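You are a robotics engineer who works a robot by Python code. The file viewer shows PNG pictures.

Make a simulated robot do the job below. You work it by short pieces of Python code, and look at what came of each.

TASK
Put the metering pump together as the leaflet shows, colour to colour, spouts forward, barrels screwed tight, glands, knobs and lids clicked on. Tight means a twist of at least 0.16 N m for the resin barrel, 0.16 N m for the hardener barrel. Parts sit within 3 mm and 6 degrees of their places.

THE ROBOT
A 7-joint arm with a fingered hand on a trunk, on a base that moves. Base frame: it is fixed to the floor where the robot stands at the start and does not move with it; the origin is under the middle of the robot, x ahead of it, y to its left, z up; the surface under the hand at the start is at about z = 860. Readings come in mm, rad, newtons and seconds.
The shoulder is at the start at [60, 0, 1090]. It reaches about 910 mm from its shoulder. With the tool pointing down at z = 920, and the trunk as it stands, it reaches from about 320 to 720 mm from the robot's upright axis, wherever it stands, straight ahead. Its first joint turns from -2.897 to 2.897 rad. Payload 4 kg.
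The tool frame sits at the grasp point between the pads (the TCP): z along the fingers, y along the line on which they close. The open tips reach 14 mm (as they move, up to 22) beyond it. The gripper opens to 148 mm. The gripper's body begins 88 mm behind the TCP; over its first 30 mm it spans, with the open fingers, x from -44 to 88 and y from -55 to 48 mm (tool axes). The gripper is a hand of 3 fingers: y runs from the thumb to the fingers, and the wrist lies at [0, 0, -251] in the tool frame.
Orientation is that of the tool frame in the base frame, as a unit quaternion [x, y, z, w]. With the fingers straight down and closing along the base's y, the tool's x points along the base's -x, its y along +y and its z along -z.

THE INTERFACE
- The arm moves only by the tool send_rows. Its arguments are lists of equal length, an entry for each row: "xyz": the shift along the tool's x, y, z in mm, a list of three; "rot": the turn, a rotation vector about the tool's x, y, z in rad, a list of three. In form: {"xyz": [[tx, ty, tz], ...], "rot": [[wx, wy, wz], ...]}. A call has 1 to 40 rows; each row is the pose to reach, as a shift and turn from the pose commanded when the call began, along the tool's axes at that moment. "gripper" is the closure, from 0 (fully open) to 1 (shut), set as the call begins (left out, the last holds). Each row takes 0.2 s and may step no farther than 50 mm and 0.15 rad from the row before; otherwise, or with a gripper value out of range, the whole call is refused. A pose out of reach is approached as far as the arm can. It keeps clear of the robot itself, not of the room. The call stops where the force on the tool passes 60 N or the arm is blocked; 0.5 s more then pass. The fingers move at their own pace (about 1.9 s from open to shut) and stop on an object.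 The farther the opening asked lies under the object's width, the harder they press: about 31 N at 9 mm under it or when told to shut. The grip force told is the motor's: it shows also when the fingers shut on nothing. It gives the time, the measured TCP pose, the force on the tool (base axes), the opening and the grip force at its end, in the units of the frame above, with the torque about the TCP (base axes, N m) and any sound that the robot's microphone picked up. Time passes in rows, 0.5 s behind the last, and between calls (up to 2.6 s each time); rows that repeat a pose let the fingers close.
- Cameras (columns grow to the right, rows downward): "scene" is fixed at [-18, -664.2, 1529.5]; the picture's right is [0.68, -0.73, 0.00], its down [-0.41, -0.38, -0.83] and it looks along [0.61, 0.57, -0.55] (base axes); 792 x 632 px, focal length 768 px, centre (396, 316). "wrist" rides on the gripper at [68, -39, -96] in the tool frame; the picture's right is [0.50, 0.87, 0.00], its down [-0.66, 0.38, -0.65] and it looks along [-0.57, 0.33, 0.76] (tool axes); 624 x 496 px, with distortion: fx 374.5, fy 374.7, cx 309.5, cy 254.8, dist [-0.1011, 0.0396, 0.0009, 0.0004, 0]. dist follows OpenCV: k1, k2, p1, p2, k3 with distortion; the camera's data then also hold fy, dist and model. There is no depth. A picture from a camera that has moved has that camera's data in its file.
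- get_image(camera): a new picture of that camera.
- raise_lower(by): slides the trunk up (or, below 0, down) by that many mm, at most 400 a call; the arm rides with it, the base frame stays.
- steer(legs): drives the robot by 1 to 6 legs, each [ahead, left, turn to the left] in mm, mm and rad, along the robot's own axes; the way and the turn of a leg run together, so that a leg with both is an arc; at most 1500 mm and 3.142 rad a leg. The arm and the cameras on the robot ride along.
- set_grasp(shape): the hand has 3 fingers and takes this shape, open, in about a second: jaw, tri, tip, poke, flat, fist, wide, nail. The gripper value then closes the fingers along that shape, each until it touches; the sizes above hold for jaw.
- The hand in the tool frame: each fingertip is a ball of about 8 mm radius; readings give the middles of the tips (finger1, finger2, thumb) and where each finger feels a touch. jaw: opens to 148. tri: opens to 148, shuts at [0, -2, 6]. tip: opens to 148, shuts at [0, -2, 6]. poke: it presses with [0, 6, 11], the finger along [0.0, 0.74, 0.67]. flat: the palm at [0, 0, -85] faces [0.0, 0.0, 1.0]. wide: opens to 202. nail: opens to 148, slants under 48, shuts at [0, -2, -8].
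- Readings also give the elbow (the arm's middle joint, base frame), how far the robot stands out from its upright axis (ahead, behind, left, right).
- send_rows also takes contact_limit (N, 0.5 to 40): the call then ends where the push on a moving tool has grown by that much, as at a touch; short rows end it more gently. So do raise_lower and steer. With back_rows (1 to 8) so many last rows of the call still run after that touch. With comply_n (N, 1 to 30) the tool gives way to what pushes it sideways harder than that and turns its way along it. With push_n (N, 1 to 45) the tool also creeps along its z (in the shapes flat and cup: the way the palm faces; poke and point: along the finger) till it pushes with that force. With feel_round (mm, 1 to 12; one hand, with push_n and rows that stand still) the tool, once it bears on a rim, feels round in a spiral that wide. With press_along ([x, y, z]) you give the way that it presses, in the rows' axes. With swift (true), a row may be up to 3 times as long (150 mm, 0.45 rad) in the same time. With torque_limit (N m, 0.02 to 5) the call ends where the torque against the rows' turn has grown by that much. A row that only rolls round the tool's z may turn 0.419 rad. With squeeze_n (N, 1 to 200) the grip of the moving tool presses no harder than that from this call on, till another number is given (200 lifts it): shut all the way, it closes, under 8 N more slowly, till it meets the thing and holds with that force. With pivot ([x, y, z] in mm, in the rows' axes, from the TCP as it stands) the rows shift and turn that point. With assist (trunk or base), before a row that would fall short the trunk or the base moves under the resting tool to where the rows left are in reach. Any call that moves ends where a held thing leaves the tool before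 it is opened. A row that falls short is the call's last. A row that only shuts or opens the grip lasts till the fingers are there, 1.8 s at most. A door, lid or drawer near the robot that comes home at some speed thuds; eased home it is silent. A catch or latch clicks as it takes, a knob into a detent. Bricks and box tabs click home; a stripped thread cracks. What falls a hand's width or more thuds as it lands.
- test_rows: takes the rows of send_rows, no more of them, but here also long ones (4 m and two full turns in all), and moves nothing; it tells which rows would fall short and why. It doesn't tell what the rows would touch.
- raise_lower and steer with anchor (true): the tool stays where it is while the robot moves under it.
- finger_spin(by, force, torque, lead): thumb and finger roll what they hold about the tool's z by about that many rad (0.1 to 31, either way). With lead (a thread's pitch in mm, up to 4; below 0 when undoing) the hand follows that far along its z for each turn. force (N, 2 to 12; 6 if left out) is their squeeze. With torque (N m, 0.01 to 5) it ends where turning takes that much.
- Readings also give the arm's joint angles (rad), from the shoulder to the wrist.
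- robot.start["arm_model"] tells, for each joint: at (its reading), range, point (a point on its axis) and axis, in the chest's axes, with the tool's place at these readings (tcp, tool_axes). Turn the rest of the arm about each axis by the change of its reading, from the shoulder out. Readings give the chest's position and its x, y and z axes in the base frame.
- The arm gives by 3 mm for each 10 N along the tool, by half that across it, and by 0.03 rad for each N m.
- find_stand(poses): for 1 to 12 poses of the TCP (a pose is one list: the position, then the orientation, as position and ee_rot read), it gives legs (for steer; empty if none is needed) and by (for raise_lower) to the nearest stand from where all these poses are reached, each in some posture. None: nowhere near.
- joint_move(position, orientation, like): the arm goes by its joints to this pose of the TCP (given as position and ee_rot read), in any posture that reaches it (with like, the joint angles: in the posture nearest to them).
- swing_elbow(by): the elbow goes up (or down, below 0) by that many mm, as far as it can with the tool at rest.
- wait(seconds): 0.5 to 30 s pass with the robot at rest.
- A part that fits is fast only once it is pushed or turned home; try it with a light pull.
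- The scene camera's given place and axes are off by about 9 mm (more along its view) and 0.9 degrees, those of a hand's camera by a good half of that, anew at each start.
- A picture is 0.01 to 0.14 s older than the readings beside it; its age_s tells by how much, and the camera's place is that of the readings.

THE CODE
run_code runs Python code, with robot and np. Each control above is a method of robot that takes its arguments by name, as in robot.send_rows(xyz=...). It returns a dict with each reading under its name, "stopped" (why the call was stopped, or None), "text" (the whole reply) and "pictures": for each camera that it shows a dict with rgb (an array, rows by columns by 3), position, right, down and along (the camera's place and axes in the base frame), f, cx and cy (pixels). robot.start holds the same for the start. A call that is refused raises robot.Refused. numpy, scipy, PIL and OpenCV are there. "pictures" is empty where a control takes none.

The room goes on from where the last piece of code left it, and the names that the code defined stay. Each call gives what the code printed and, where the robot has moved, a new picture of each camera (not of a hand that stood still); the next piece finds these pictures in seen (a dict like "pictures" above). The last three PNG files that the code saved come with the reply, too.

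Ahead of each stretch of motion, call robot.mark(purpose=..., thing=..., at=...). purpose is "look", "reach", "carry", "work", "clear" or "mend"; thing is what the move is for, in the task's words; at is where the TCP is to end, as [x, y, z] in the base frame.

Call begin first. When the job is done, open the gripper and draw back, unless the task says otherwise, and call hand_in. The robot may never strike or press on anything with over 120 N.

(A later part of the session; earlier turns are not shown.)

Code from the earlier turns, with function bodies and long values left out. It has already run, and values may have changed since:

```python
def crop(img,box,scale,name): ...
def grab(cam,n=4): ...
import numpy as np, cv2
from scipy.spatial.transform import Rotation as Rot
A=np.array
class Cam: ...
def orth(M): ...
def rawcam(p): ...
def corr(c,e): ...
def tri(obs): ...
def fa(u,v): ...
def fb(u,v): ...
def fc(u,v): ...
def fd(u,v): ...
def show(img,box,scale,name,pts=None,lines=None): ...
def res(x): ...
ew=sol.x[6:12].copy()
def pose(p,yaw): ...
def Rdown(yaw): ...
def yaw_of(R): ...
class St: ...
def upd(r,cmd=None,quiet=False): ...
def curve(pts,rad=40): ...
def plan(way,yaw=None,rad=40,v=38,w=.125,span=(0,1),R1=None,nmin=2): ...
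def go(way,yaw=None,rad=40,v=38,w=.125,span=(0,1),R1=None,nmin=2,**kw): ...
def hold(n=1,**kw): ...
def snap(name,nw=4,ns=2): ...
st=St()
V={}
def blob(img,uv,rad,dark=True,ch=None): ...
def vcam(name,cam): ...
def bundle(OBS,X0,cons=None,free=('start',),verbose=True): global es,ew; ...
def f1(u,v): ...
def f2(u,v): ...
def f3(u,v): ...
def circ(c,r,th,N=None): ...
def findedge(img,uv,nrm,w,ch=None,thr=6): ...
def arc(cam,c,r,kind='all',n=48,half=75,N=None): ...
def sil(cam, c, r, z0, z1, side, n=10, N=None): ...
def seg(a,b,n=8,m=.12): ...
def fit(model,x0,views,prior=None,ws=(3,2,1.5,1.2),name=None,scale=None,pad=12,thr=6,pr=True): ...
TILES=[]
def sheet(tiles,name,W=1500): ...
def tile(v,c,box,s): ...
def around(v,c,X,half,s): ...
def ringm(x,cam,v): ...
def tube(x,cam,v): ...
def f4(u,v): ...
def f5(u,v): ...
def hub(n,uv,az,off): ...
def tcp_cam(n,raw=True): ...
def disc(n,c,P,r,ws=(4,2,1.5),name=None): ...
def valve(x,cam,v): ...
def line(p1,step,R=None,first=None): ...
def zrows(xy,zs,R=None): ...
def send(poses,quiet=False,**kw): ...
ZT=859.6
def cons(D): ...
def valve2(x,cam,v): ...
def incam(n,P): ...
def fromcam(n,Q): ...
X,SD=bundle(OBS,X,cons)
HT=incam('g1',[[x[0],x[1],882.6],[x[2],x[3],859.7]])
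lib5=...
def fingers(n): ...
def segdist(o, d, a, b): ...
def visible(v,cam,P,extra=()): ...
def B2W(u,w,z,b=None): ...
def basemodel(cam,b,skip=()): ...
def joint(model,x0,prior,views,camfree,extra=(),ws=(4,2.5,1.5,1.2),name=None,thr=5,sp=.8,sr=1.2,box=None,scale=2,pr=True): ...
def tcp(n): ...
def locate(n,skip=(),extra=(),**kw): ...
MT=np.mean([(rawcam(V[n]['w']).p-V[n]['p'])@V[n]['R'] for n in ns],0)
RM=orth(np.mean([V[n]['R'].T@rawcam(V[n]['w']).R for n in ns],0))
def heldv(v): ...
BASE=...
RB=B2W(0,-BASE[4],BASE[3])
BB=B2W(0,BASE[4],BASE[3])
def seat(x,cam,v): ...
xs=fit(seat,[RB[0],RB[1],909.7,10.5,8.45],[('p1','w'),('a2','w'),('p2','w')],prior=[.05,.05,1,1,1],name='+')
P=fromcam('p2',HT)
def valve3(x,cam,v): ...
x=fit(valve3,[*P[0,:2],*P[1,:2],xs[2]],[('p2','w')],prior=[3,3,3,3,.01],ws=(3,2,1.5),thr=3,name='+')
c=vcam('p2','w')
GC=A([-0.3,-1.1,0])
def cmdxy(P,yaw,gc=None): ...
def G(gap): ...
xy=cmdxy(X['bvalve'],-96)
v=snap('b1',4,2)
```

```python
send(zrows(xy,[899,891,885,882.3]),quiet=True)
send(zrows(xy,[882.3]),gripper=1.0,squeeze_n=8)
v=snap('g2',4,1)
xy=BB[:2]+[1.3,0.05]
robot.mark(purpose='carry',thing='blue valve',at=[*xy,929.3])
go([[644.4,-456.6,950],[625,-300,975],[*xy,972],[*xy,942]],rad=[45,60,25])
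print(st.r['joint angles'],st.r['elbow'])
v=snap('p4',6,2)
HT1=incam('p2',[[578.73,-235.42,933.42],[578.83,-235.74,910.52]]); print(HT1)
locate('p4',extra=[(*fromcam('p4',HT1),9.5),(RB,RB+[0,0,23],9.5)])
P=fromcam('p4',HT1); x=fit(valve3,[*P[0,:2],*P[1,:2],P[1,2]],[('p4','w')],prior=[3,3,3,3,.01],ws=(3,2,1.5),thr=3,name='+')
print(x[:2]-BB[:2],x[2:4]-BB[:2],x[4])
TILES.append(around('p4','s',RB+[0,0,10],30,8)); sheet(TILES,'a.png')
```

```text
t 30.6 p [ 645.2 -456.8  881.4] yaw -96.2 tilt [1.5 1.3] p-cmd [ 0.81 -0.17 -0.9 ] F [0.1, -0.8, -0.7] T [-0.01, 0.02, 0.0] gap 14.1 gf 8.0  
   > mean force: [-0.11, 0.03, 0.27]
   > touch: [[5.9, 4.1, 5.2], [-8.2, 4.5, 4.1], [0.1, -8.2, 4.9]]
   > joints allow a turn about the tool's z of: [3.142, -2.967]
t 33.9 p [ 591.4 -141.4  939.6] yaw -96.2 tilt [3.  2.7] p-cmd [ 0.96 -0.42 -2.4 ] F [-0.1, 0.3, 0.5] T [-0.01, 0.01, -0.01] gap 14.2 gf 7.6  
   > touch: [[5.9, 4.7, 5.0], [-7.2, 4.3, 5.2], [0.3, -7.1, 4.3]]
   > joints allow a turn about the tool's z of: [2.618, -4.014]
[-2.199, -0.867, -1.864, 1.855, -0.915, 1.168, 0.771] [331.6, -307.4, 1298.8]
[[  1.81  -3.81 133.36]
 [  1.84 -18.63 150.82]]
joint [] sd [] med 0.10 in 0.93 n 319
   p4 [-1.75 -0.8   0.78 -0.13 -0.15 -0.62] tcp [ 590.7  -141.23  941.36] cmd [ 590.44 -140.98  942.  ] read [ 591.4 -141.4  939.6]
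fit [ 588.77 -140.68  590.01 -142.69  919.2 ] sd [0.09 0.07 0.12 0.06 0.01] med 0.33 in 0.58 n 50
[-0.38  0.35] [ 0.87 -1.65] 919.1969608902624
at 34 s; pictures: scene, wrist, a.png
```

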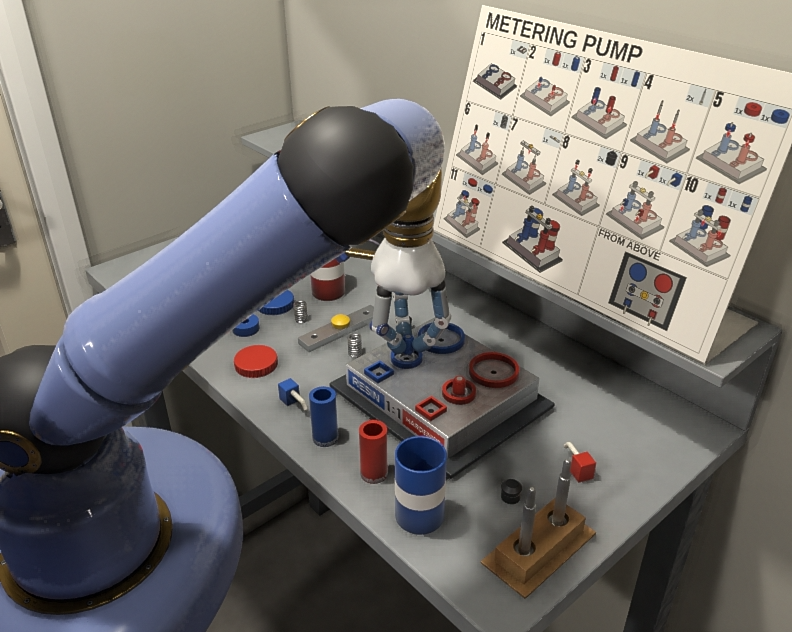

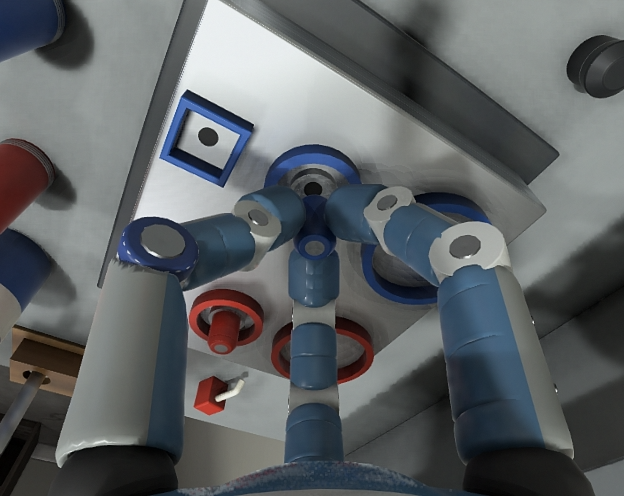

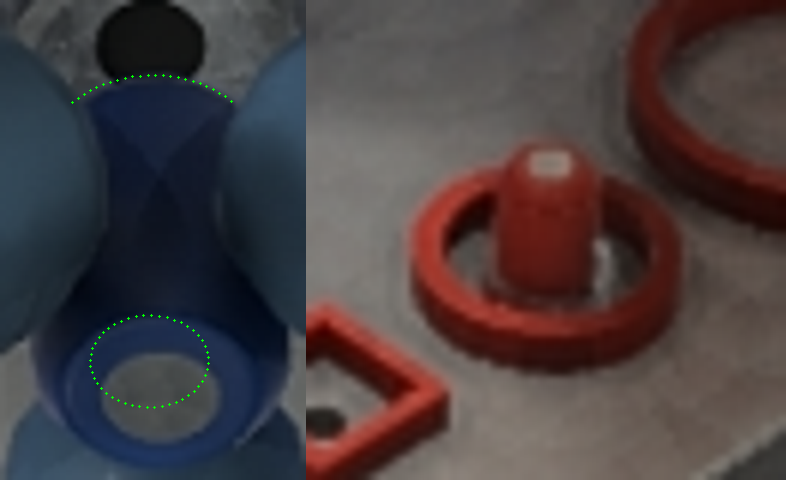

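```python
def setcmd(n,dz=-0.6):
    m=corr(Cam(MT,RM,1,1,0,0),ew); c0=corr(rawcam(V[n]['w']),ew); p=V[n]['cp']+[0,0,dz]+V[n]['cR']@m.p
    V[n]['e']=np.r_[(p-c0.p)@c0.R,0,0,0]
for n in('a4','g1','b1','g2'): print(n,tcp(n)[0]-V[n]['cp'])
def pix(n):
    c=vcam(n,'w'); P=c.onz([(314.5,244 if n in('g1','p1','p2','p3') else 247.5),(314.5,197)],0)
    Q=fromcam(n,HT1); a=c.onz((314.5,243.5 if n in('g1','p1','p2','p3') else 247.5),Q[0,2])[0]
    x=fit(valve3,[a[0],a[1],Q[1,0],Q[1,1],Q[1,2]],[(n,'w')],prior=[3,3,3,3,.01],ws=(4,2,1.5),thr=3,name='+',pr=False)
    print(n,c.proj([[x[0],x[1],x[4]+22.9],[x[2],x[3],x[4]]]).ravel(),x, V[n]['tips'].ravel())
for n in('g1','p1','g2','p4'): pix(n)
sheet(TILES,'a.png')
def cube(x,cam,v):
    c,s=np.cos(x[3]),np.sin(x[3]); q=[A([x[0]+x[4]*(c*i-s*j),x[1]+x[4]*(s*i+c*j),x[2]]) for i,j in((1,1),(1,-1),(-1,-1),(-1,1))]
    return [seg(q[i],q[(i+1)%4],10) for i in range(4)]
cc=np.mean([X['rs%d'%i] for i in(1,2,3,4)],0)
for n in('a4','a5','g1','b1','g2'): fit(cube,[*cc[:2],885.4,np.radians(-29),9.8],[(n,'w')],prior=[3,3,.01,1,1],ws=(5,3,1.5))
```

```text
a4 [-0.71 -0.7   0.74]
g1 [-0.34 -0.19  0.74]
b1 [ 0.46 -0.34 -0.78]
g2 [ 2.53  0.02 -1.36]
g1 [314.41 243.89 313.79 208.03] [ 563.48 -455.53  563.26 -455.65  860.87] [ 12.2   5.9   5.2 -11.9   6.6   5.2  -0.3 -14.6   4.9]
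p1 [314.61 243.95 314.98 207.69] [ 578.13 -236.42  578.39 -236.25  920.96] [ 12.2   5.9   5.2 -11.9   6.6   5.2  -0.3 -14.6   4.9]
g2 [314.1  248.03 314.91 211.29] [ 646.48 -458.26  646.8  -457.87  858.78] [ 10.8   5.9   4.7 -13.1   7.5   5.    0.  -12.7   4.6]
p4 [314.75 248.3  313.43 211.15] [ 590.53 -142.9   590.01 -142.69  919.2 ] [ 10.8   5.9   4.7 -13.1   7.5   5.    0.  -12.7   4.6]
fit [ 604.15 -401.42  885.4    -0.51    9.94] sd [0.03 0.03 0.01 0.   0.02] med 0.04 in 1.00 n 27
fit [ 604.21 -401.39  885.4    -0.51    9.94] sd [0.02 0.02 0.01 0.   0.01] med 0.04 in 1.00 n 36
fit [ 603.93 -401.05  885.4    -0.51   10.  ] sd [0.02 0.02 0.01 0.   0.01] med 0.06 in 1.00 n 34
fit [ 604.45 -401.59  885.4    -0.51    9.73] sd [0.04 0.04 0.01 0.   0.03] med 0.15 in 0.89 n 27
fit [ 605.07 -401.21  885.4    -0.51    9.64] sd [0.03 0.04 0.01 0.   0.03] med 0.03 in 0.96 n 26
at 34 s; pictures: a.png
```

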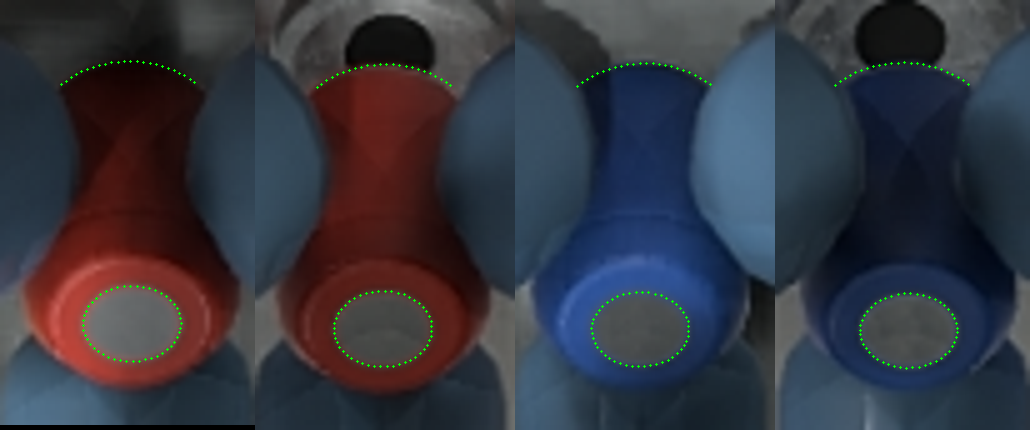

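```python
xy=st.cp[:2]+[-1.26,1.72]
r=send(zrows(xy,[939,936.5,935]+list(np.arange(934,926,-1.0))),contact_limit=2.5)
print(st.cp)
v=snap('p5',4,1); locate('p5',extra=[(*fromcam('p5',HT1),10.5),(RB,RB+[0,0,23],9.5)])
pix('p5'); TILES.append(tile('p5','w',(270,160,360,270),6)); sheet(TILES,'a.png'); print(BB)
```

```text
t 36.6 p [ 589.4 -139.6  928.7] yaw -96.2 tilt [1.5 1.3] p-cmd [0. 0. 0.] F [-0.3, 0.1, 0.8] T [0.01, -0.02, 0.0] gap 14.5 gf 7.5 STOP: stopped in row 11: the force on the tool changed by as much as was asked; the commanded pose now lies on the row's line, as far along as the tool got
   > touch: [[5.5, 4.6, 4.7], [-8.0, 3.9, 5.1], [0.1, -8.1, 5.9]]
   > joints allow a turn about the tool's z of: [2.618, -4.014]
   > stopped in row 11: the force on the tool changed by as much as was asked; the commanded pose now lies on the row's line, as far along as the tool got
[ 589.18 -139.26  928.7 ]
joint [] sd [] med 0.09 in 0.93 n 285
   p5 [-1.    0.41 -1.24 -2.15 -0.52 -0.47] tcp [ 589.36 -139.39  928.45] cmd [ 589.18 -139.26  928.7 ] read [ 589.4 -139.6  928.7]
p5 [315.42 249.05 314.   205.77] [ 589.56 -141.28  587.8  -138.37  906.29] [ 11.9   7.    5.6 -13.1   7.5   5.    0.  -12.7   4.6]
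[ 589.14 -141.03  905.67]
at 37 s; pictures: scene, wrist, a.png
```

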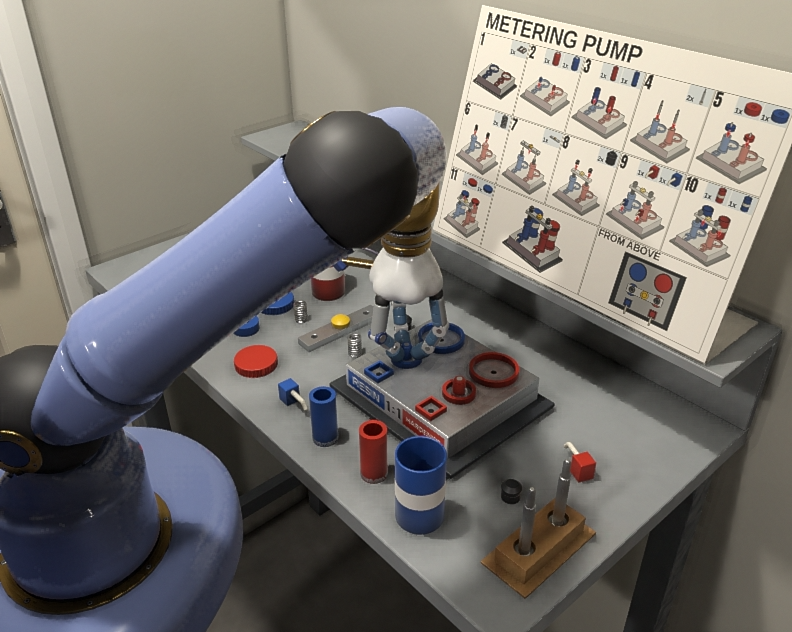

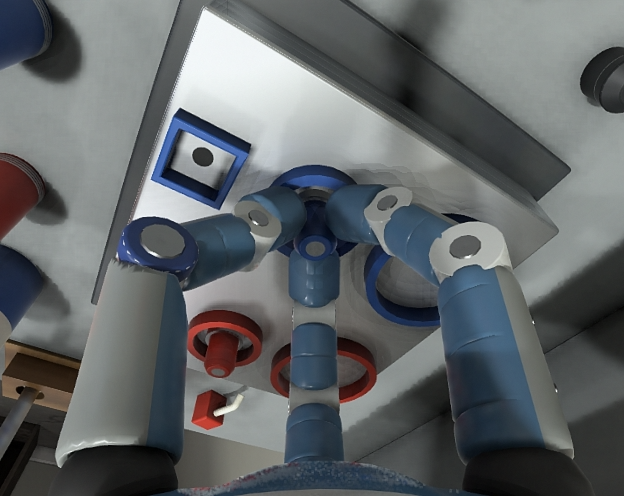

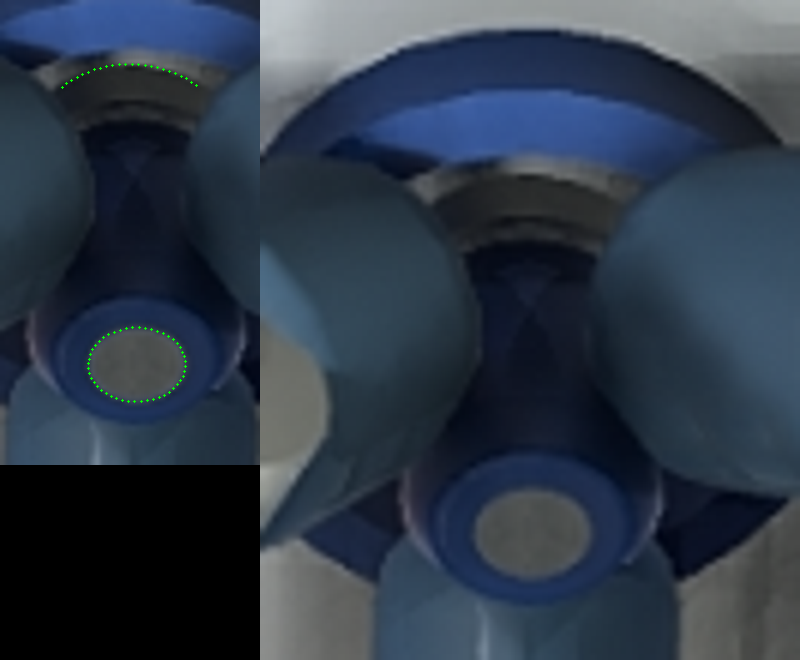

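```python
def tube(x,cam,v):
    c=x[:3]; L=[sil(cam,c,x[3],875,x[2]-3,1),sil(cam,c,x[3],875,x[2]-3,-1)]
    return L+[arc(cam,c,x[3]),arc(cam,c,x[4])]
vs2=[('a1','w'),('start','w'),('start','s')]
xRb=fit(tube,[*X['Rbarrel_top'],15.8,10.9],vs2); xBb=fit(tube,[*X['Bbarrel_top'],15.8,10.9],vs2)
sheet([tile('p5','w',(0,0,90,240),4),tile('p4','w',(0,0,90,240),4),around('start','s',xRb[:3]-[0,0,55],22,12)],'a.png')
c=vcam('p5','w'); 
for uv in [(52,20),(46,185)]: print(c.onz(uv,860))
```

```text
fit [ 443.77 -218.73  927.86   15.83   10.98] sd [0.04 0.04 0.1  0.03 0.03] med 0.11 in 0.92 n 331
fit [ 447.62 -131.78  927.9    15.84   10.93] sd [0.05 0.06 0.1  0.03 0.03] med 0.09 in 0.97 n 346
[[ 463.89 -126.95  860.  ]]
[[ 461.19 -213.49  860.  ]]
at 37 s; pictures: a.png
```

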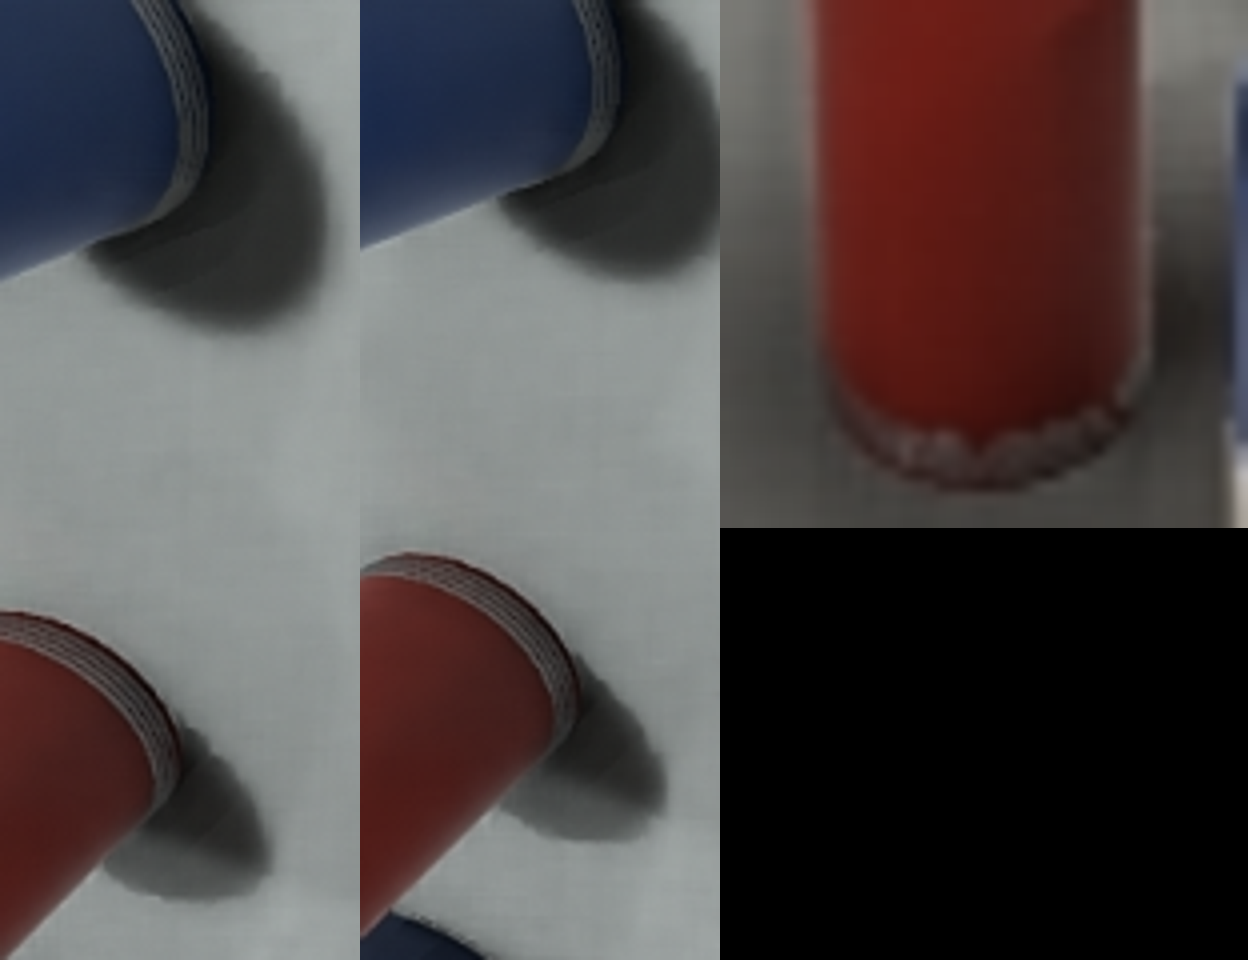

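```python
def leave(way,gap,nh=1,yaw=None,**kw):
    pk={k:kw.pop(k) for k in list(kw) if k in('rad','v','w','span','R1')}
    P=[(st.cp+[0,0,.3],st.cR)]*nh+plan(way,yaw,**pk)
    r=send(P,gripper=G(gap),**kw)
    if yaw is not None: st.yaw=yaw
    return r
GC=A([-0.5,-0.3,0])
robot.mark(purpose='clear',thing='blue valve',at=[*st.cp[:2],960])
send([(st.cp+[0,0,.3],st.cR)],gripper=G(31),quiet=True)
xy=cmdxy(xBb,0)
robot.mark(purpose='reach',thing='blue resin barrel',at=[*xy,917])
go([[*st.cp[:2],985],[*xy,985],[*xy,950]],yaw=0,gripper=G(56),rad=35,span=(.12,.92))
print(st.r['joint angles'],st.r['elbow'])
v=snap('c1',4,2)
VALV=[(RB,RB+[0,0,23],9.5),(BB,BB+[0,0,23],9.5)]
locate('c1',extra=VALV)
x=fit(tube,xBb,[('c1','w')],prior=[3,3,.01,.3,.3],name='+'); print(x-xBb)
TILES.append(around('c1','s',BB+[0,0,10],30,8)); sheet(TILES,'a.png')
```

```text
t 42.5 p [ 449.1 -132.6  950.7] yaw 0.0 tilt [-6.  2.] p-cmd [ 1.98 -1.12  0.7 ] F [-0.4, 0.0, 0.6] T [0.04, 0.0, 0.02] gap 54.7 gf 0.1  
   > joints allow a turn about the tool's z of: [4.363, -2.618]
[-1.827, -1.059, -1.388, 2.36, -1.08, 1.339, -0.538] [258.8, -386.7, 1260.0]
joint [] sd [] med 0.10 in 0.93 n 190
   c1 [ 0.81 -0.39 -1.13  0.71  0.64  1.07] tcp [ 447.03 -131.17  950.09] cmd [ 447.12 -131.48  950.  ] read [ 449.1 -132.6  950.7]
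fit [ 447.76 -131.69  927.9    15.9    11.06] sd [0.03 0.02 0.01 0.02 0.02] med 0.09 in 0.99 n 102
[0.13 0.1  0.   0.07 0.13]
at 42 s; pictures: scene, wrist, a.png
```

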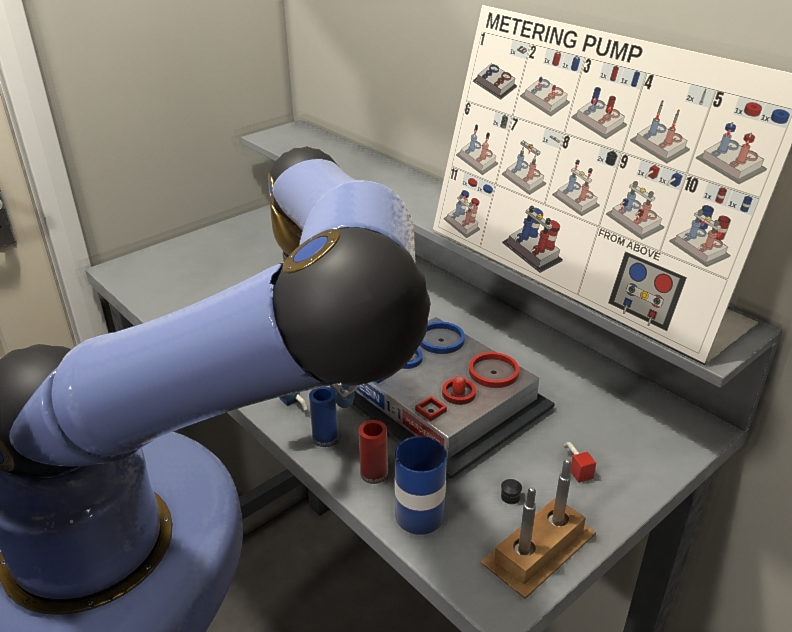

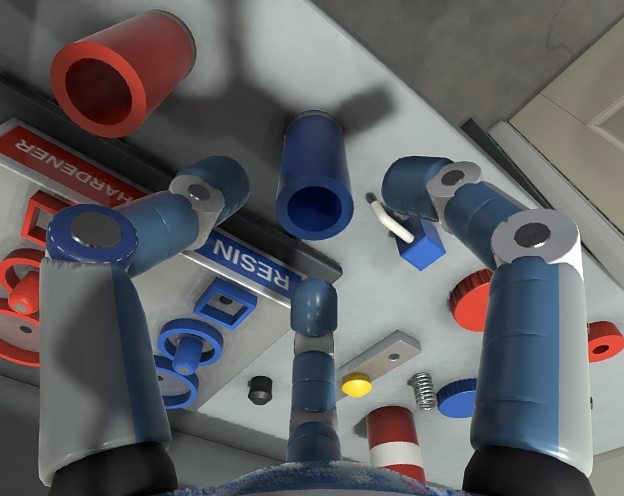

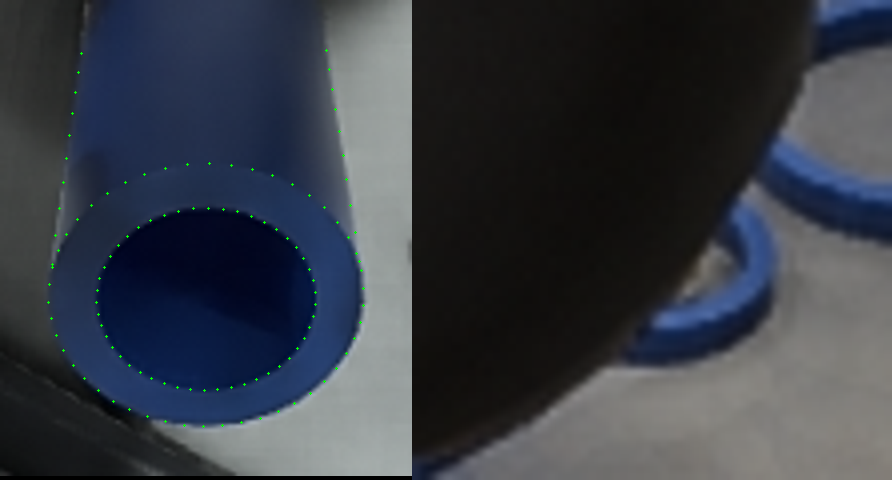

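```python
xy=cmdxy(x,0)
send(zrows(xy,[943,932,922,917]),quiet=True)
send(zrows(xy,[917]),gripper=1.0,squeeze_n=24)
print(st.r['fingertips'])
v=snap('g3',5,1)
locate('g3',extra=VALV+[([*xy,860],[*xy,928],17)])
def axis(x):
    N=A([x[3]*1e-3,x[4]*1e-3,1.]); return A(x[:3]),N/np.linalg.norm(N)
def barrel(x,cam,v,H=68.3,ro=15.87,ri=11.0,foot=True):
    c,N=axis(x)
    L=[arc(cam,c,ro,N=N,n=72),arc(cam,c,ri,N=N,n=72),sil(cam,c,ro,c[2]-H+8,c[2]-2,1,30,N),sil(cam,c,ro,c[2]-H+8,c[2]-2,-1,30,N)]
    if foot: L.append(arc(cam,c-N*H,ro,'near',N=N,n=72,half=70))
    return L
x=joint(barrel,[*xy,927.9,0,0],[3,3,.2,20,20],[('g3','w')],[],name='a.png',scale=6,thr=3)
```

```text
t 45.5 p [ 447.  -130.6  916.8] yaw 0.0 tilt [-6.  2.] p-cmd [-0.26  0.79 -0.2 ] F [-0.4, -0.2, 0.8] T [0.0, 0.0, -0.01] gap 28.2 gf 17.1  
   > mean force: [0.11, 0.14, 0.21]
   > touch: [[11.7, 9.3, 4.9], [-15.2, 8.2, 5.4], [1.3, -16.3, 4.9]]
   > joints allow a turn about the tool's z of: [4.363, -2.618]
[[16.7, 10.5, 5.1], [-18.8, 11.0, 5.3], [-0.8, -20.1, 5.5]]
joint [] sd [] med 0.19 in 0.67 n 79
   g3 [-1.6   0.04  1.63 -1.48 -1.51 -0.39] tcp [ 449.83 -130.82  916.39] cmd [ 447.26 -131.39  917.  ] read [ 447.  -130.6  916.8]
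joint [ 447.17 -130.99  927.98    1.3   -16.46] sd [0.1  0.08 0.13 1.4  1.37] med 0.40 in 0.63 n 68
at 46 s; pictures: scene, wrist, a.png
```

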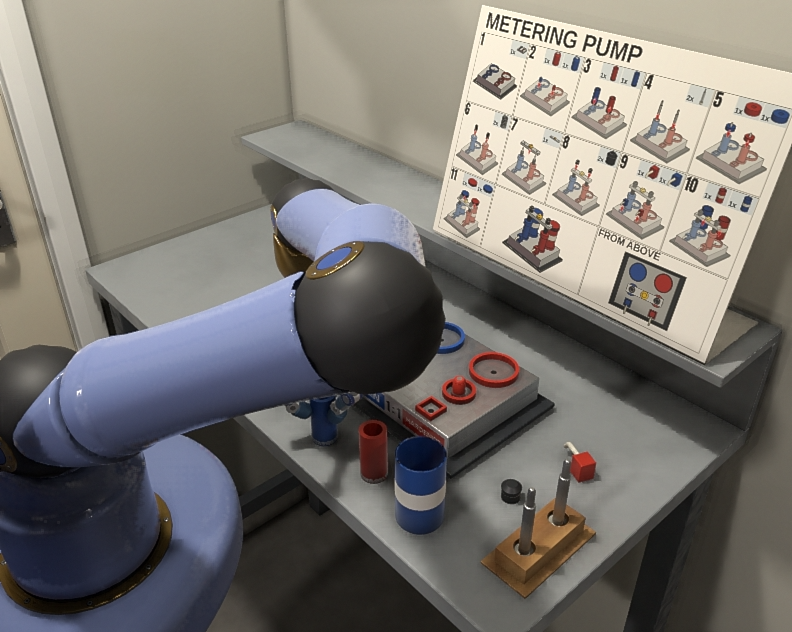

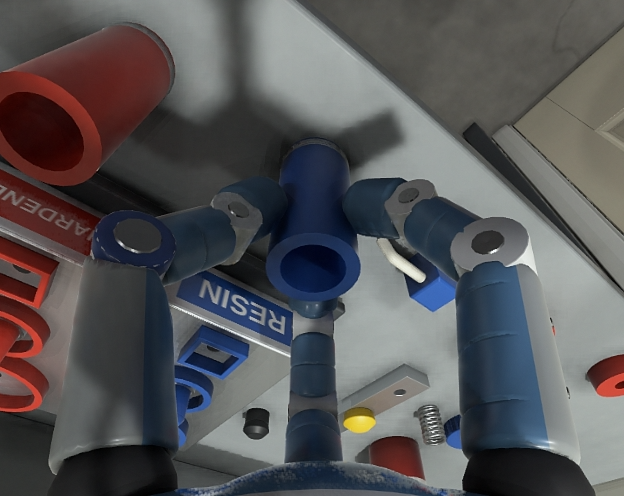

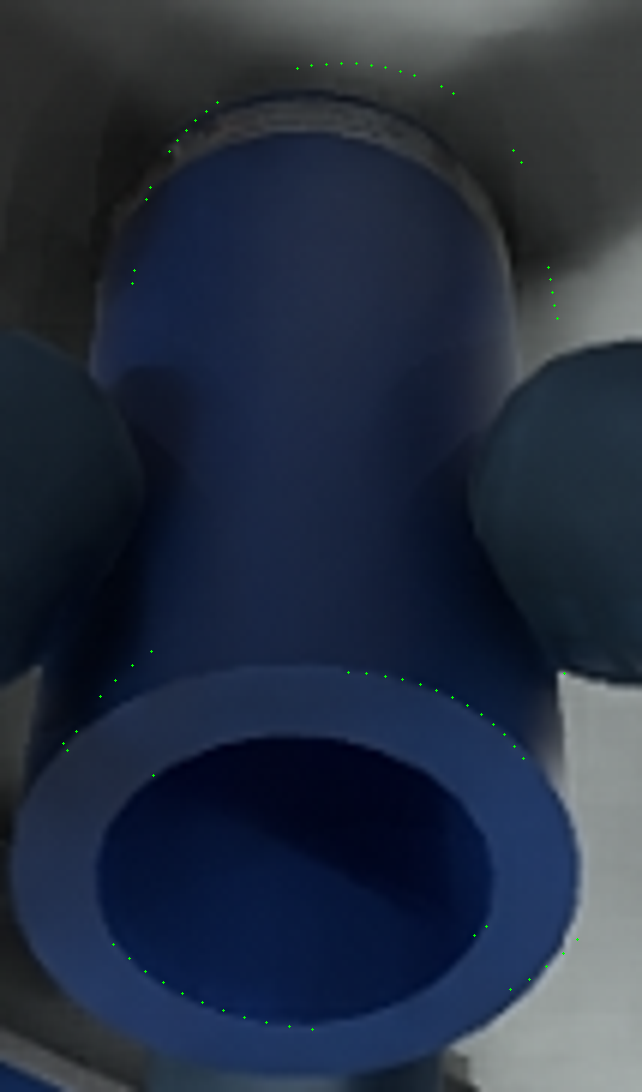

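```python
for n in('a1','a2','p1','p2','p3','p4','p5','c1'):
    p,R=tcp(n); c=rawcam(V[n]['w']); Rr=c.R@RM.T
    print(n,V[n]['cR'].T@(p-V[n]['cp']),'rot tool',Rot.from_matrix(V[n]['cR'].T@R).as_rotvec()*1e3,'raw',Rot.from_matrix(V[n]['cR'].T@Rr).as_rotvec()*1e3,'read',Rot.from_matrix(V[n]['cR'].T@V[n]['R']).as_rotvec()*1e3)
for n in('a3','a4','g1','b1','g2','g3'):
    c=rawcam(V[n]['w']); Rr=c.R@RM.T
    print(n,'raw',Rot.from_matrix(V[n]['cR'].T@Rr).as_rotvec()*1e3,'read',Rot.from_matrix(V[n]['cR'].T@V[n]['R']).as_rotvec()*1e3)
```

```text
a1 [0.44 1.03 0.27] rot tool [2.11 0.68 0.94] raw [1.08 0.3  1.63] read [0. 0. 0.]
a2 [0.67 0.58 0.81] rot tool [ 2.39 -5.38  1.52] raw [ 2.25 -4.41  2.17] read [ 1.96 -4.02  0.81]
p1 [-0.18 -0.17  0.88] rot tool [ 1.6  -1.02  1.34] raw [ 1.7  -0.22  1.17] read [1.49 1.34 0.  ]
p2 [ 0.01 -0.31  0.22] rot tool [ 1.32 -0.43  1.68] raw [-0.14 -0.48  0.68] read [1.49 1.34 2.83]
p3 [-0.14 -0.53  0.43] rot tool [ 1.94 -0.13  1.95] raw [1.78 1.74 3.17] read [1.49 1.34 2.83]
p4 [-0.22  0.28  0.64] rot tool [ 2.11 -0.13  2.12] raw [1.72 0.25 2.49] read [2.97 2.68 2.83]
p5 [-0.11  0.19  0.25] rot tool [1.73 0.58 2.02] raw [2.21 2.79 2.04] read [1.49 1.34 2.83]
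c1 [ 0.09  0.31 -0.09] rot tool [4.83 2.29 0.75] raw [5.5  1.08 0.36] read [ 6.  2. -0.]
a3 raw [ 0.91 -5.61 -0.32] read [ 3.11 -3.21 -0.39]
a4 raw [-4.74 -2.73  0.62] read [-3.82 -4.17  1.23]
g1 raw [-3.06 -2.82 -0.13] read [-3.82 -4.17  1.23]
b1 raw [-2.13  1.62  2.18] read [1.49 1.34 2.83]
g2 raw [ 2.54 -0.04  3.04] read [1.49 1.34 2.83]
g3 raw [5.17 1.05 2.42] read [ 6.  2. -0.]
at 46 s; pictures: none, as the robot has not moved
```

```python
def setcmd(n,dz=-0.4):
    m=corr(Cam(MT,RM,1,1,0,0),ew); c0=corr(rawcam(V[n]['w']),ew); Rt=c0.R@m.R.T
    p=V[n]['cp']+[0,0,dz]+Rt@m.p
    V[n]['e']=np.r_[(p-c0.p)@c0.R,0,0,0]; V[n]['e0']=V[n]['e'].copy()
_snap=snap
def snap(name,nw=4,ns=2):
    v=_snap(name,nw,ns); setcmd(name); v['stopped']=st.r['stopped']; return v
lib5=lib5.replace("mu=np.r_[x0,np.zeros(6*len(camfree))]","mu=np.r_[x0,np.concatenate([V[n].get('e0',np.zeros(6)) for n in camfree]) if camfree else []]").replace("sp=.8","sp=.45")
exec(lib5)
setcmd('g3')
x=joint(barrel,[*xy,927.9,0,0],[3,3,.2,20,20],[('g3','w')],[],name='a.png',scale=5,thr=3)
c,N=axis(x); HB=incam('g3',[c,c-68.3*N]); print(HB,c-68.3*N)
```

```text
joint [ 448.91 -132.14  929.15   14.43   -6.91] sd [0.05 0.03 0.07 0.78 0.89] med 0.14 in 0.91 n 190
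[[  1.18   5.1  125.46]
 [  2.48 -40.11 176.64]] [ 447.92 -131.66  860.86]
at 46 s; pictures: a.png
```

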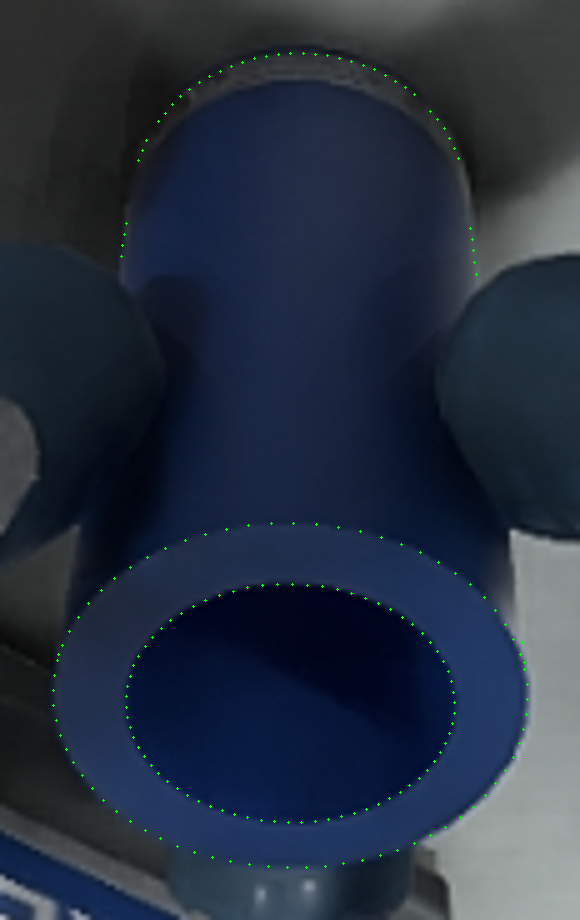

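```python
def tooloff(n,P): 
    p,R=tcp(n); return (A(P)-p)@R
ob=tooloff('g3',fromcam('g3',HB)); print(ob)
xy=cmdxy(BB,115,ob[1])
robot.mark(purpose='carry',thing='blue resin barrel',at=[*xy,966])
way=[[*st.cp[:2],1012],[*xy,1012],[*xy,980]]
go(way,yaw=115,rad=[50,14],span=(.08,.85),test=True)
go(way,yaw=115,rad=[50,14],span=(.08,.85))
print(st.r['joint angles'],st.r['elbow'])
v=snap('p6',6,3)
P=fromcam('p6',HB)
locate('p6',extra=VALV+[(*P,17.5)])
P=fromcam('p6',HB); N=(P[0]-P[1])/68.3
x=joint(barrel,[*P[0],N[0]*1e3,N[1]*1e3],[3,3,.5,20,20],[('p6','w')],[],name='+',scale=4,thr=3)
c,N=axis(x); print(P-BB,c-BB,c-68.3*N-BB)
x=joint(barrel,x,[3,3,1.5,20,20],[('p6','w'),('p6','s')],[],name='+',scale=4,thr=3)
c,N=axis(x); print(c-BB,c-68.3*N-BB)
sheet(TILES,'a.png')
```

```text
[[ -1.64  -0.81 -12.55]
 [ -0.73   0.01  55.74]]
every row is in reach
fingertips at the last pose, as now bent (base frame): [[588.0, -161.0, 975.0], [572.0, -129.0, 975.0], [608.0, -133.0, 975.0]]
t 50.8 p [ 590.5 -141.7  979.2] yaw 114.9 tilt [1.1 1.7] p-cmd [ 1.04 -0.01 -0.8 ] F [0.1, 0.4, -0.5] T [0.01, 0.0, -0.01] gap 28.8 gf 24.2  
   > touch: [[12.8, 8.3, 5.1], [-13.7, 7.7, 5.0], [1.2, -15.6, 5.3]]
   > joints allow a turn about the tool's z of: [6.283, -0.349]
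[-2.142, -1.208, -1.461, 1.819, -1.19, 1.585, -2.737] [350.2, -359.4, 1212.7]
joint [] sd [] med 0.13 in 0.95 n 445
   p6 [ 0.83  0.39 -0.51 -1.45 -0.83  1.2 ] tcp [ 588.12 -142.35  979.3 ] cmd [ 589.46 -141.69  980.  ] read [ 590.5 -141.7  979.2]
joint [ 588.92 -141.11  992.26   17.57    9.35] sd [0.05 0.04 0.07 0.82 0.86] med 0.14 in 0.92 n 191
[[-0.93  0.5  86.18]
 [-1.58 -0.62 17.9 ]] [-0.23 -0.08 86.59] [-1.43 -0.72 18.3 ]
joint [ 588.93 -141.12  992.28   17.35    9.38] sd [0.05 0.04 0.07 0.84 0.87] med 0.15 in 0.91 n 190
[-0.21 -0.09 86.61] [-1.39 -0.73 18.33]
at 51 s; pictures: scene, wrist, a.png
```

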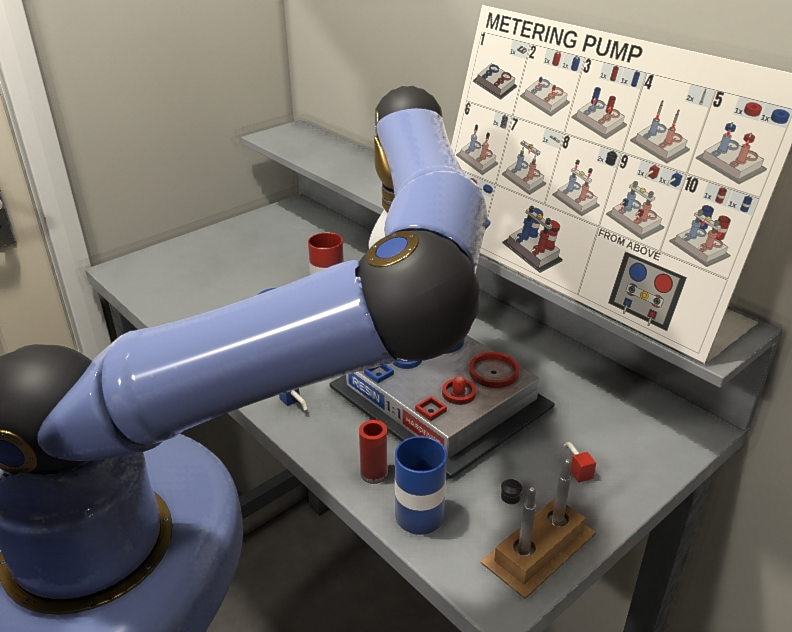

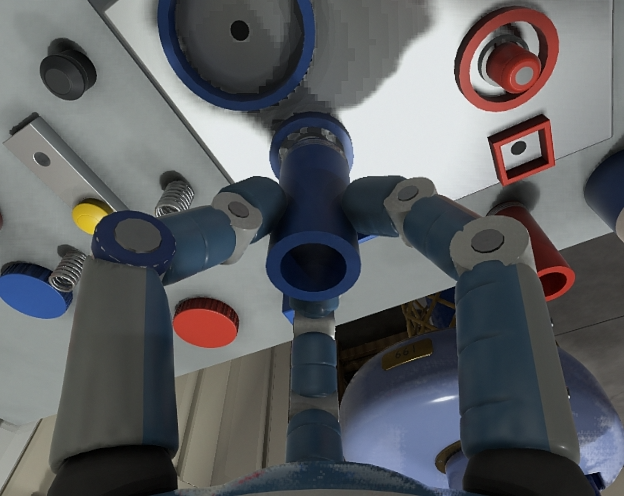

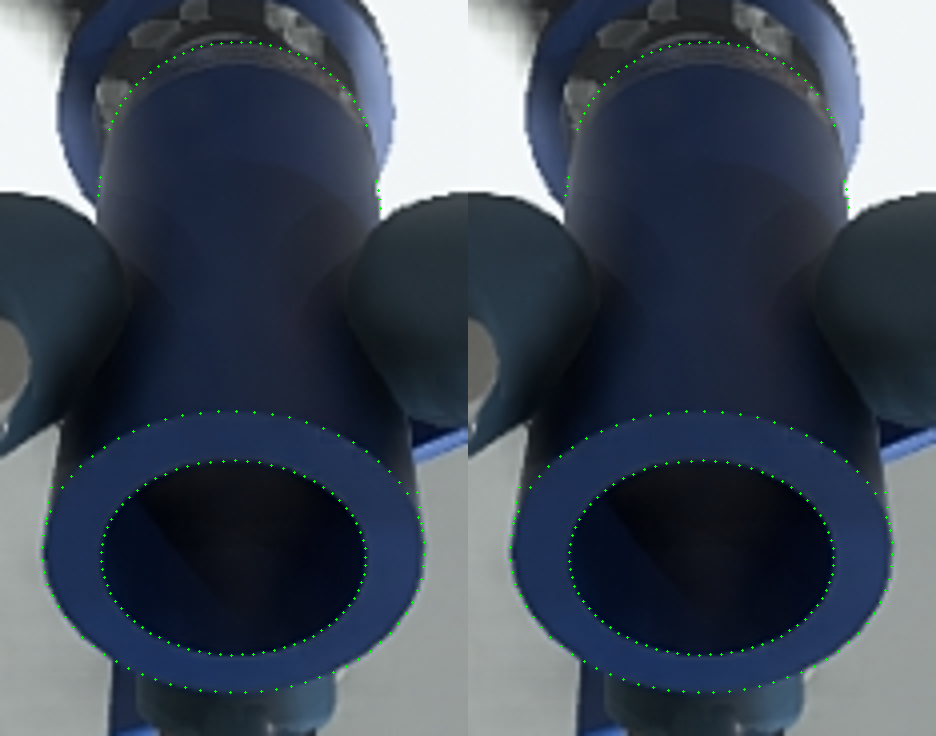

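```python
xc=A([447.76,-131.69])
h=fit(lambda x,cam,v:[arc(cam,[*xc,x[0]],15.9,'near',half=60)],[866.5],[('c1','w')],ws=(1.5,1.2),thr=2,name='+',scale=8)
print(h-ZT)
locate('c1',extra=VALV,pr=False)
h2=fit(lambda x,cam,v:[arc(cam,[*xRb[:2],x[0]],15.9,'near',half=60)],[866.5],[('c1','w'),('p5','w')],ws=(1.5,1.2),thr=2,name='+',scale=6)
ht=h[0]-ZT
for n,zb in(('g3',ZT+.3),('p6',922.7)):
    P=fromcam(n,HB)
    x=fit(lambda x,cam,v:[arc(cam,[x[0],x[1],zb+ht],15.9,'near',half=60)],P[1,:2],[(n,'w')],ws=(2,1.5,1.2),thr=2,name='+',scale=6); print(n,x-(xc if n=='g3' else BB[:2]))
sheet(TILES,'a.png')
```

```text
fit [864.89] sd [0.14] med 0.12 in 0.96 n 24
[5.29]
fit [864.85] sd [0.05] med 0.07 in 1.00 n 43
fit [ 448.54 -131.41] sd [0.06 0.06] med 0.13 in 1.00 n 24
g3 [0.78 0.28]
fit [ 587.15 -141.15] sd [0.06 0.07] med 0.13 in 0.91 n 23
p6 [-2.   -0.12]
at 51 s; pictures: a.png
```

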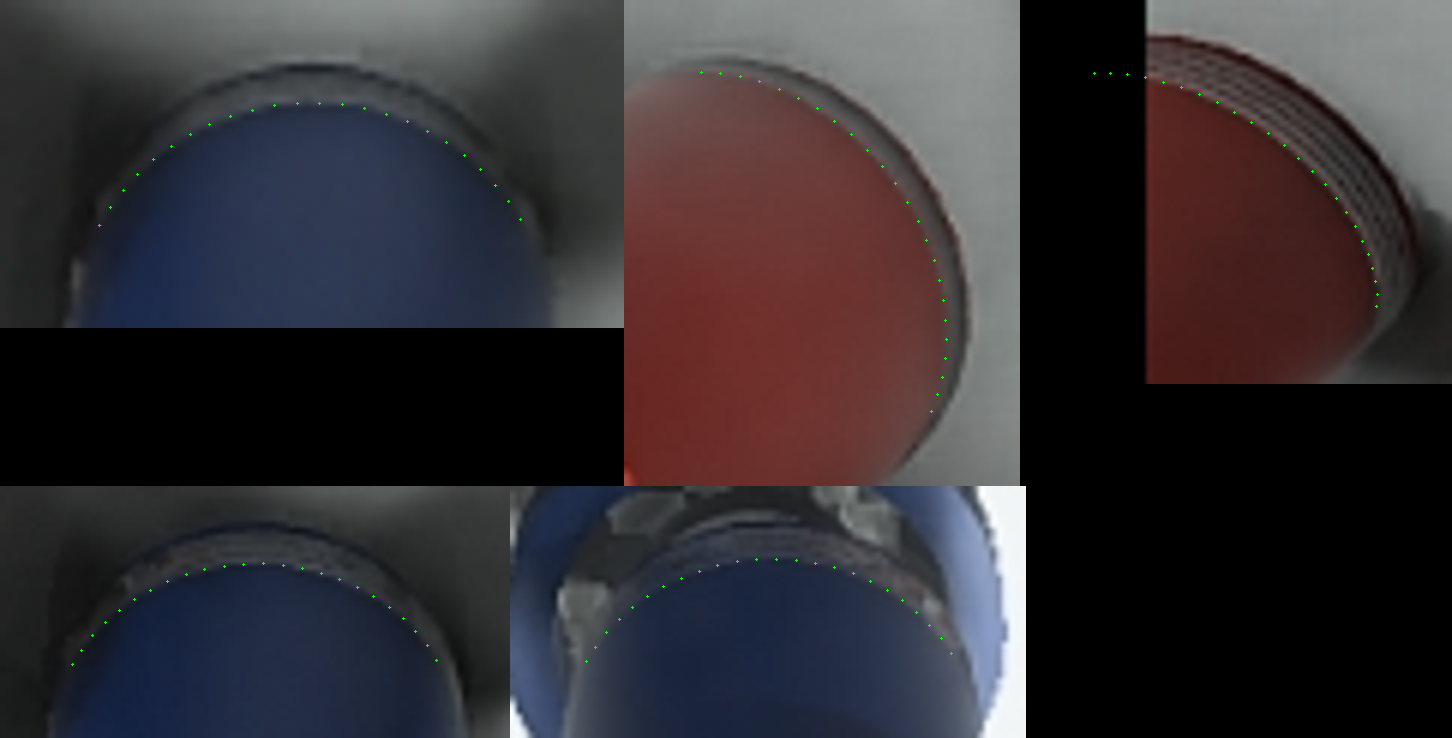

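```python
def level(N):
    N=A(N,float); N/=np.linalg.norm(N); return Rot.from_rotvec(np.cross(N,[0,0,1.])).as_matrix()@st.cR
R1=level([.014,.010,1]); xy=st.cp[:2]+[1.0,-0.2]
r=send(zrows(xy,[978,975,973]+list(np.arange(972,960,-1.0)),R1),contact_limit=3)
print(st.cp)
v=snap('p7',5,1); P=fromcam('p7',HB); locate('p7',extra=VALV+[(*P,17.5)])
P=fromcam('p7',HB); N=(P[0]-P[1])/68.3
x=joint(lambda x,c,v:barrel(x,c,v,foot=False),[*P[0],N[0]*1e3,N[1]*1e3],[3,3,.5,20,20],[('p7','w')],[],name='+',scale=4,thr=3)
c,N=axis(x); print(c-BB,c-68.3*N-BB); TILES.append(tile('p7','w',(260,110,370,200),8)); sheet(TILES,'a.png')
```

```text
t 53.4 p [ 591.8 -140.9  968.3] yaw 114.9 tilt [11.8 -7.5] p-cmd [0. 0. 0.] F [0.3, 0.3, 0.5] T [-0.05, -0.03, -0.01] gap 28.8 gf 23.9 STOP: stopped in row 11: the force on the tool changed by as much as was asked; the commanded pose now lies on the row's line, as far along as the tool got
   > touch: [[12.7, 8.7, 5.0], [-13.5, 8.1, 4.9], [0.4, -15.6, 4.3]]
   > joints allow a turn about the tool's z of: [6.283, -0.349]
   > stopped in row 11: the force on the tool changed by as much as was asked; the commanded pose now lies on the row's line, as far along as the tool got
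[ 590.46 -141.89  968.3 ]
joint [] sd [] med 0.15 in 0.92 n 426
   p7 [ 0.4   0.63 -1.45 -1.36 -0.54  0.6 ] tcp [ 588.96 -142.29  967.41] cmd [ 590.46 -141.89  968.3 ] read [ 591.8 -140.9  968.3]
joint [ 589.34 -141.11  980.39    1.02   -0.38] sd [0.08 0.06 0.1  1.93 1.58] med 0.12 in 0.99 n 156
[ 0.2  -0.08 74.72] [ 0.13 -0.06  6.42]
at 53 s; pictures: scene, wrist, a.png
```

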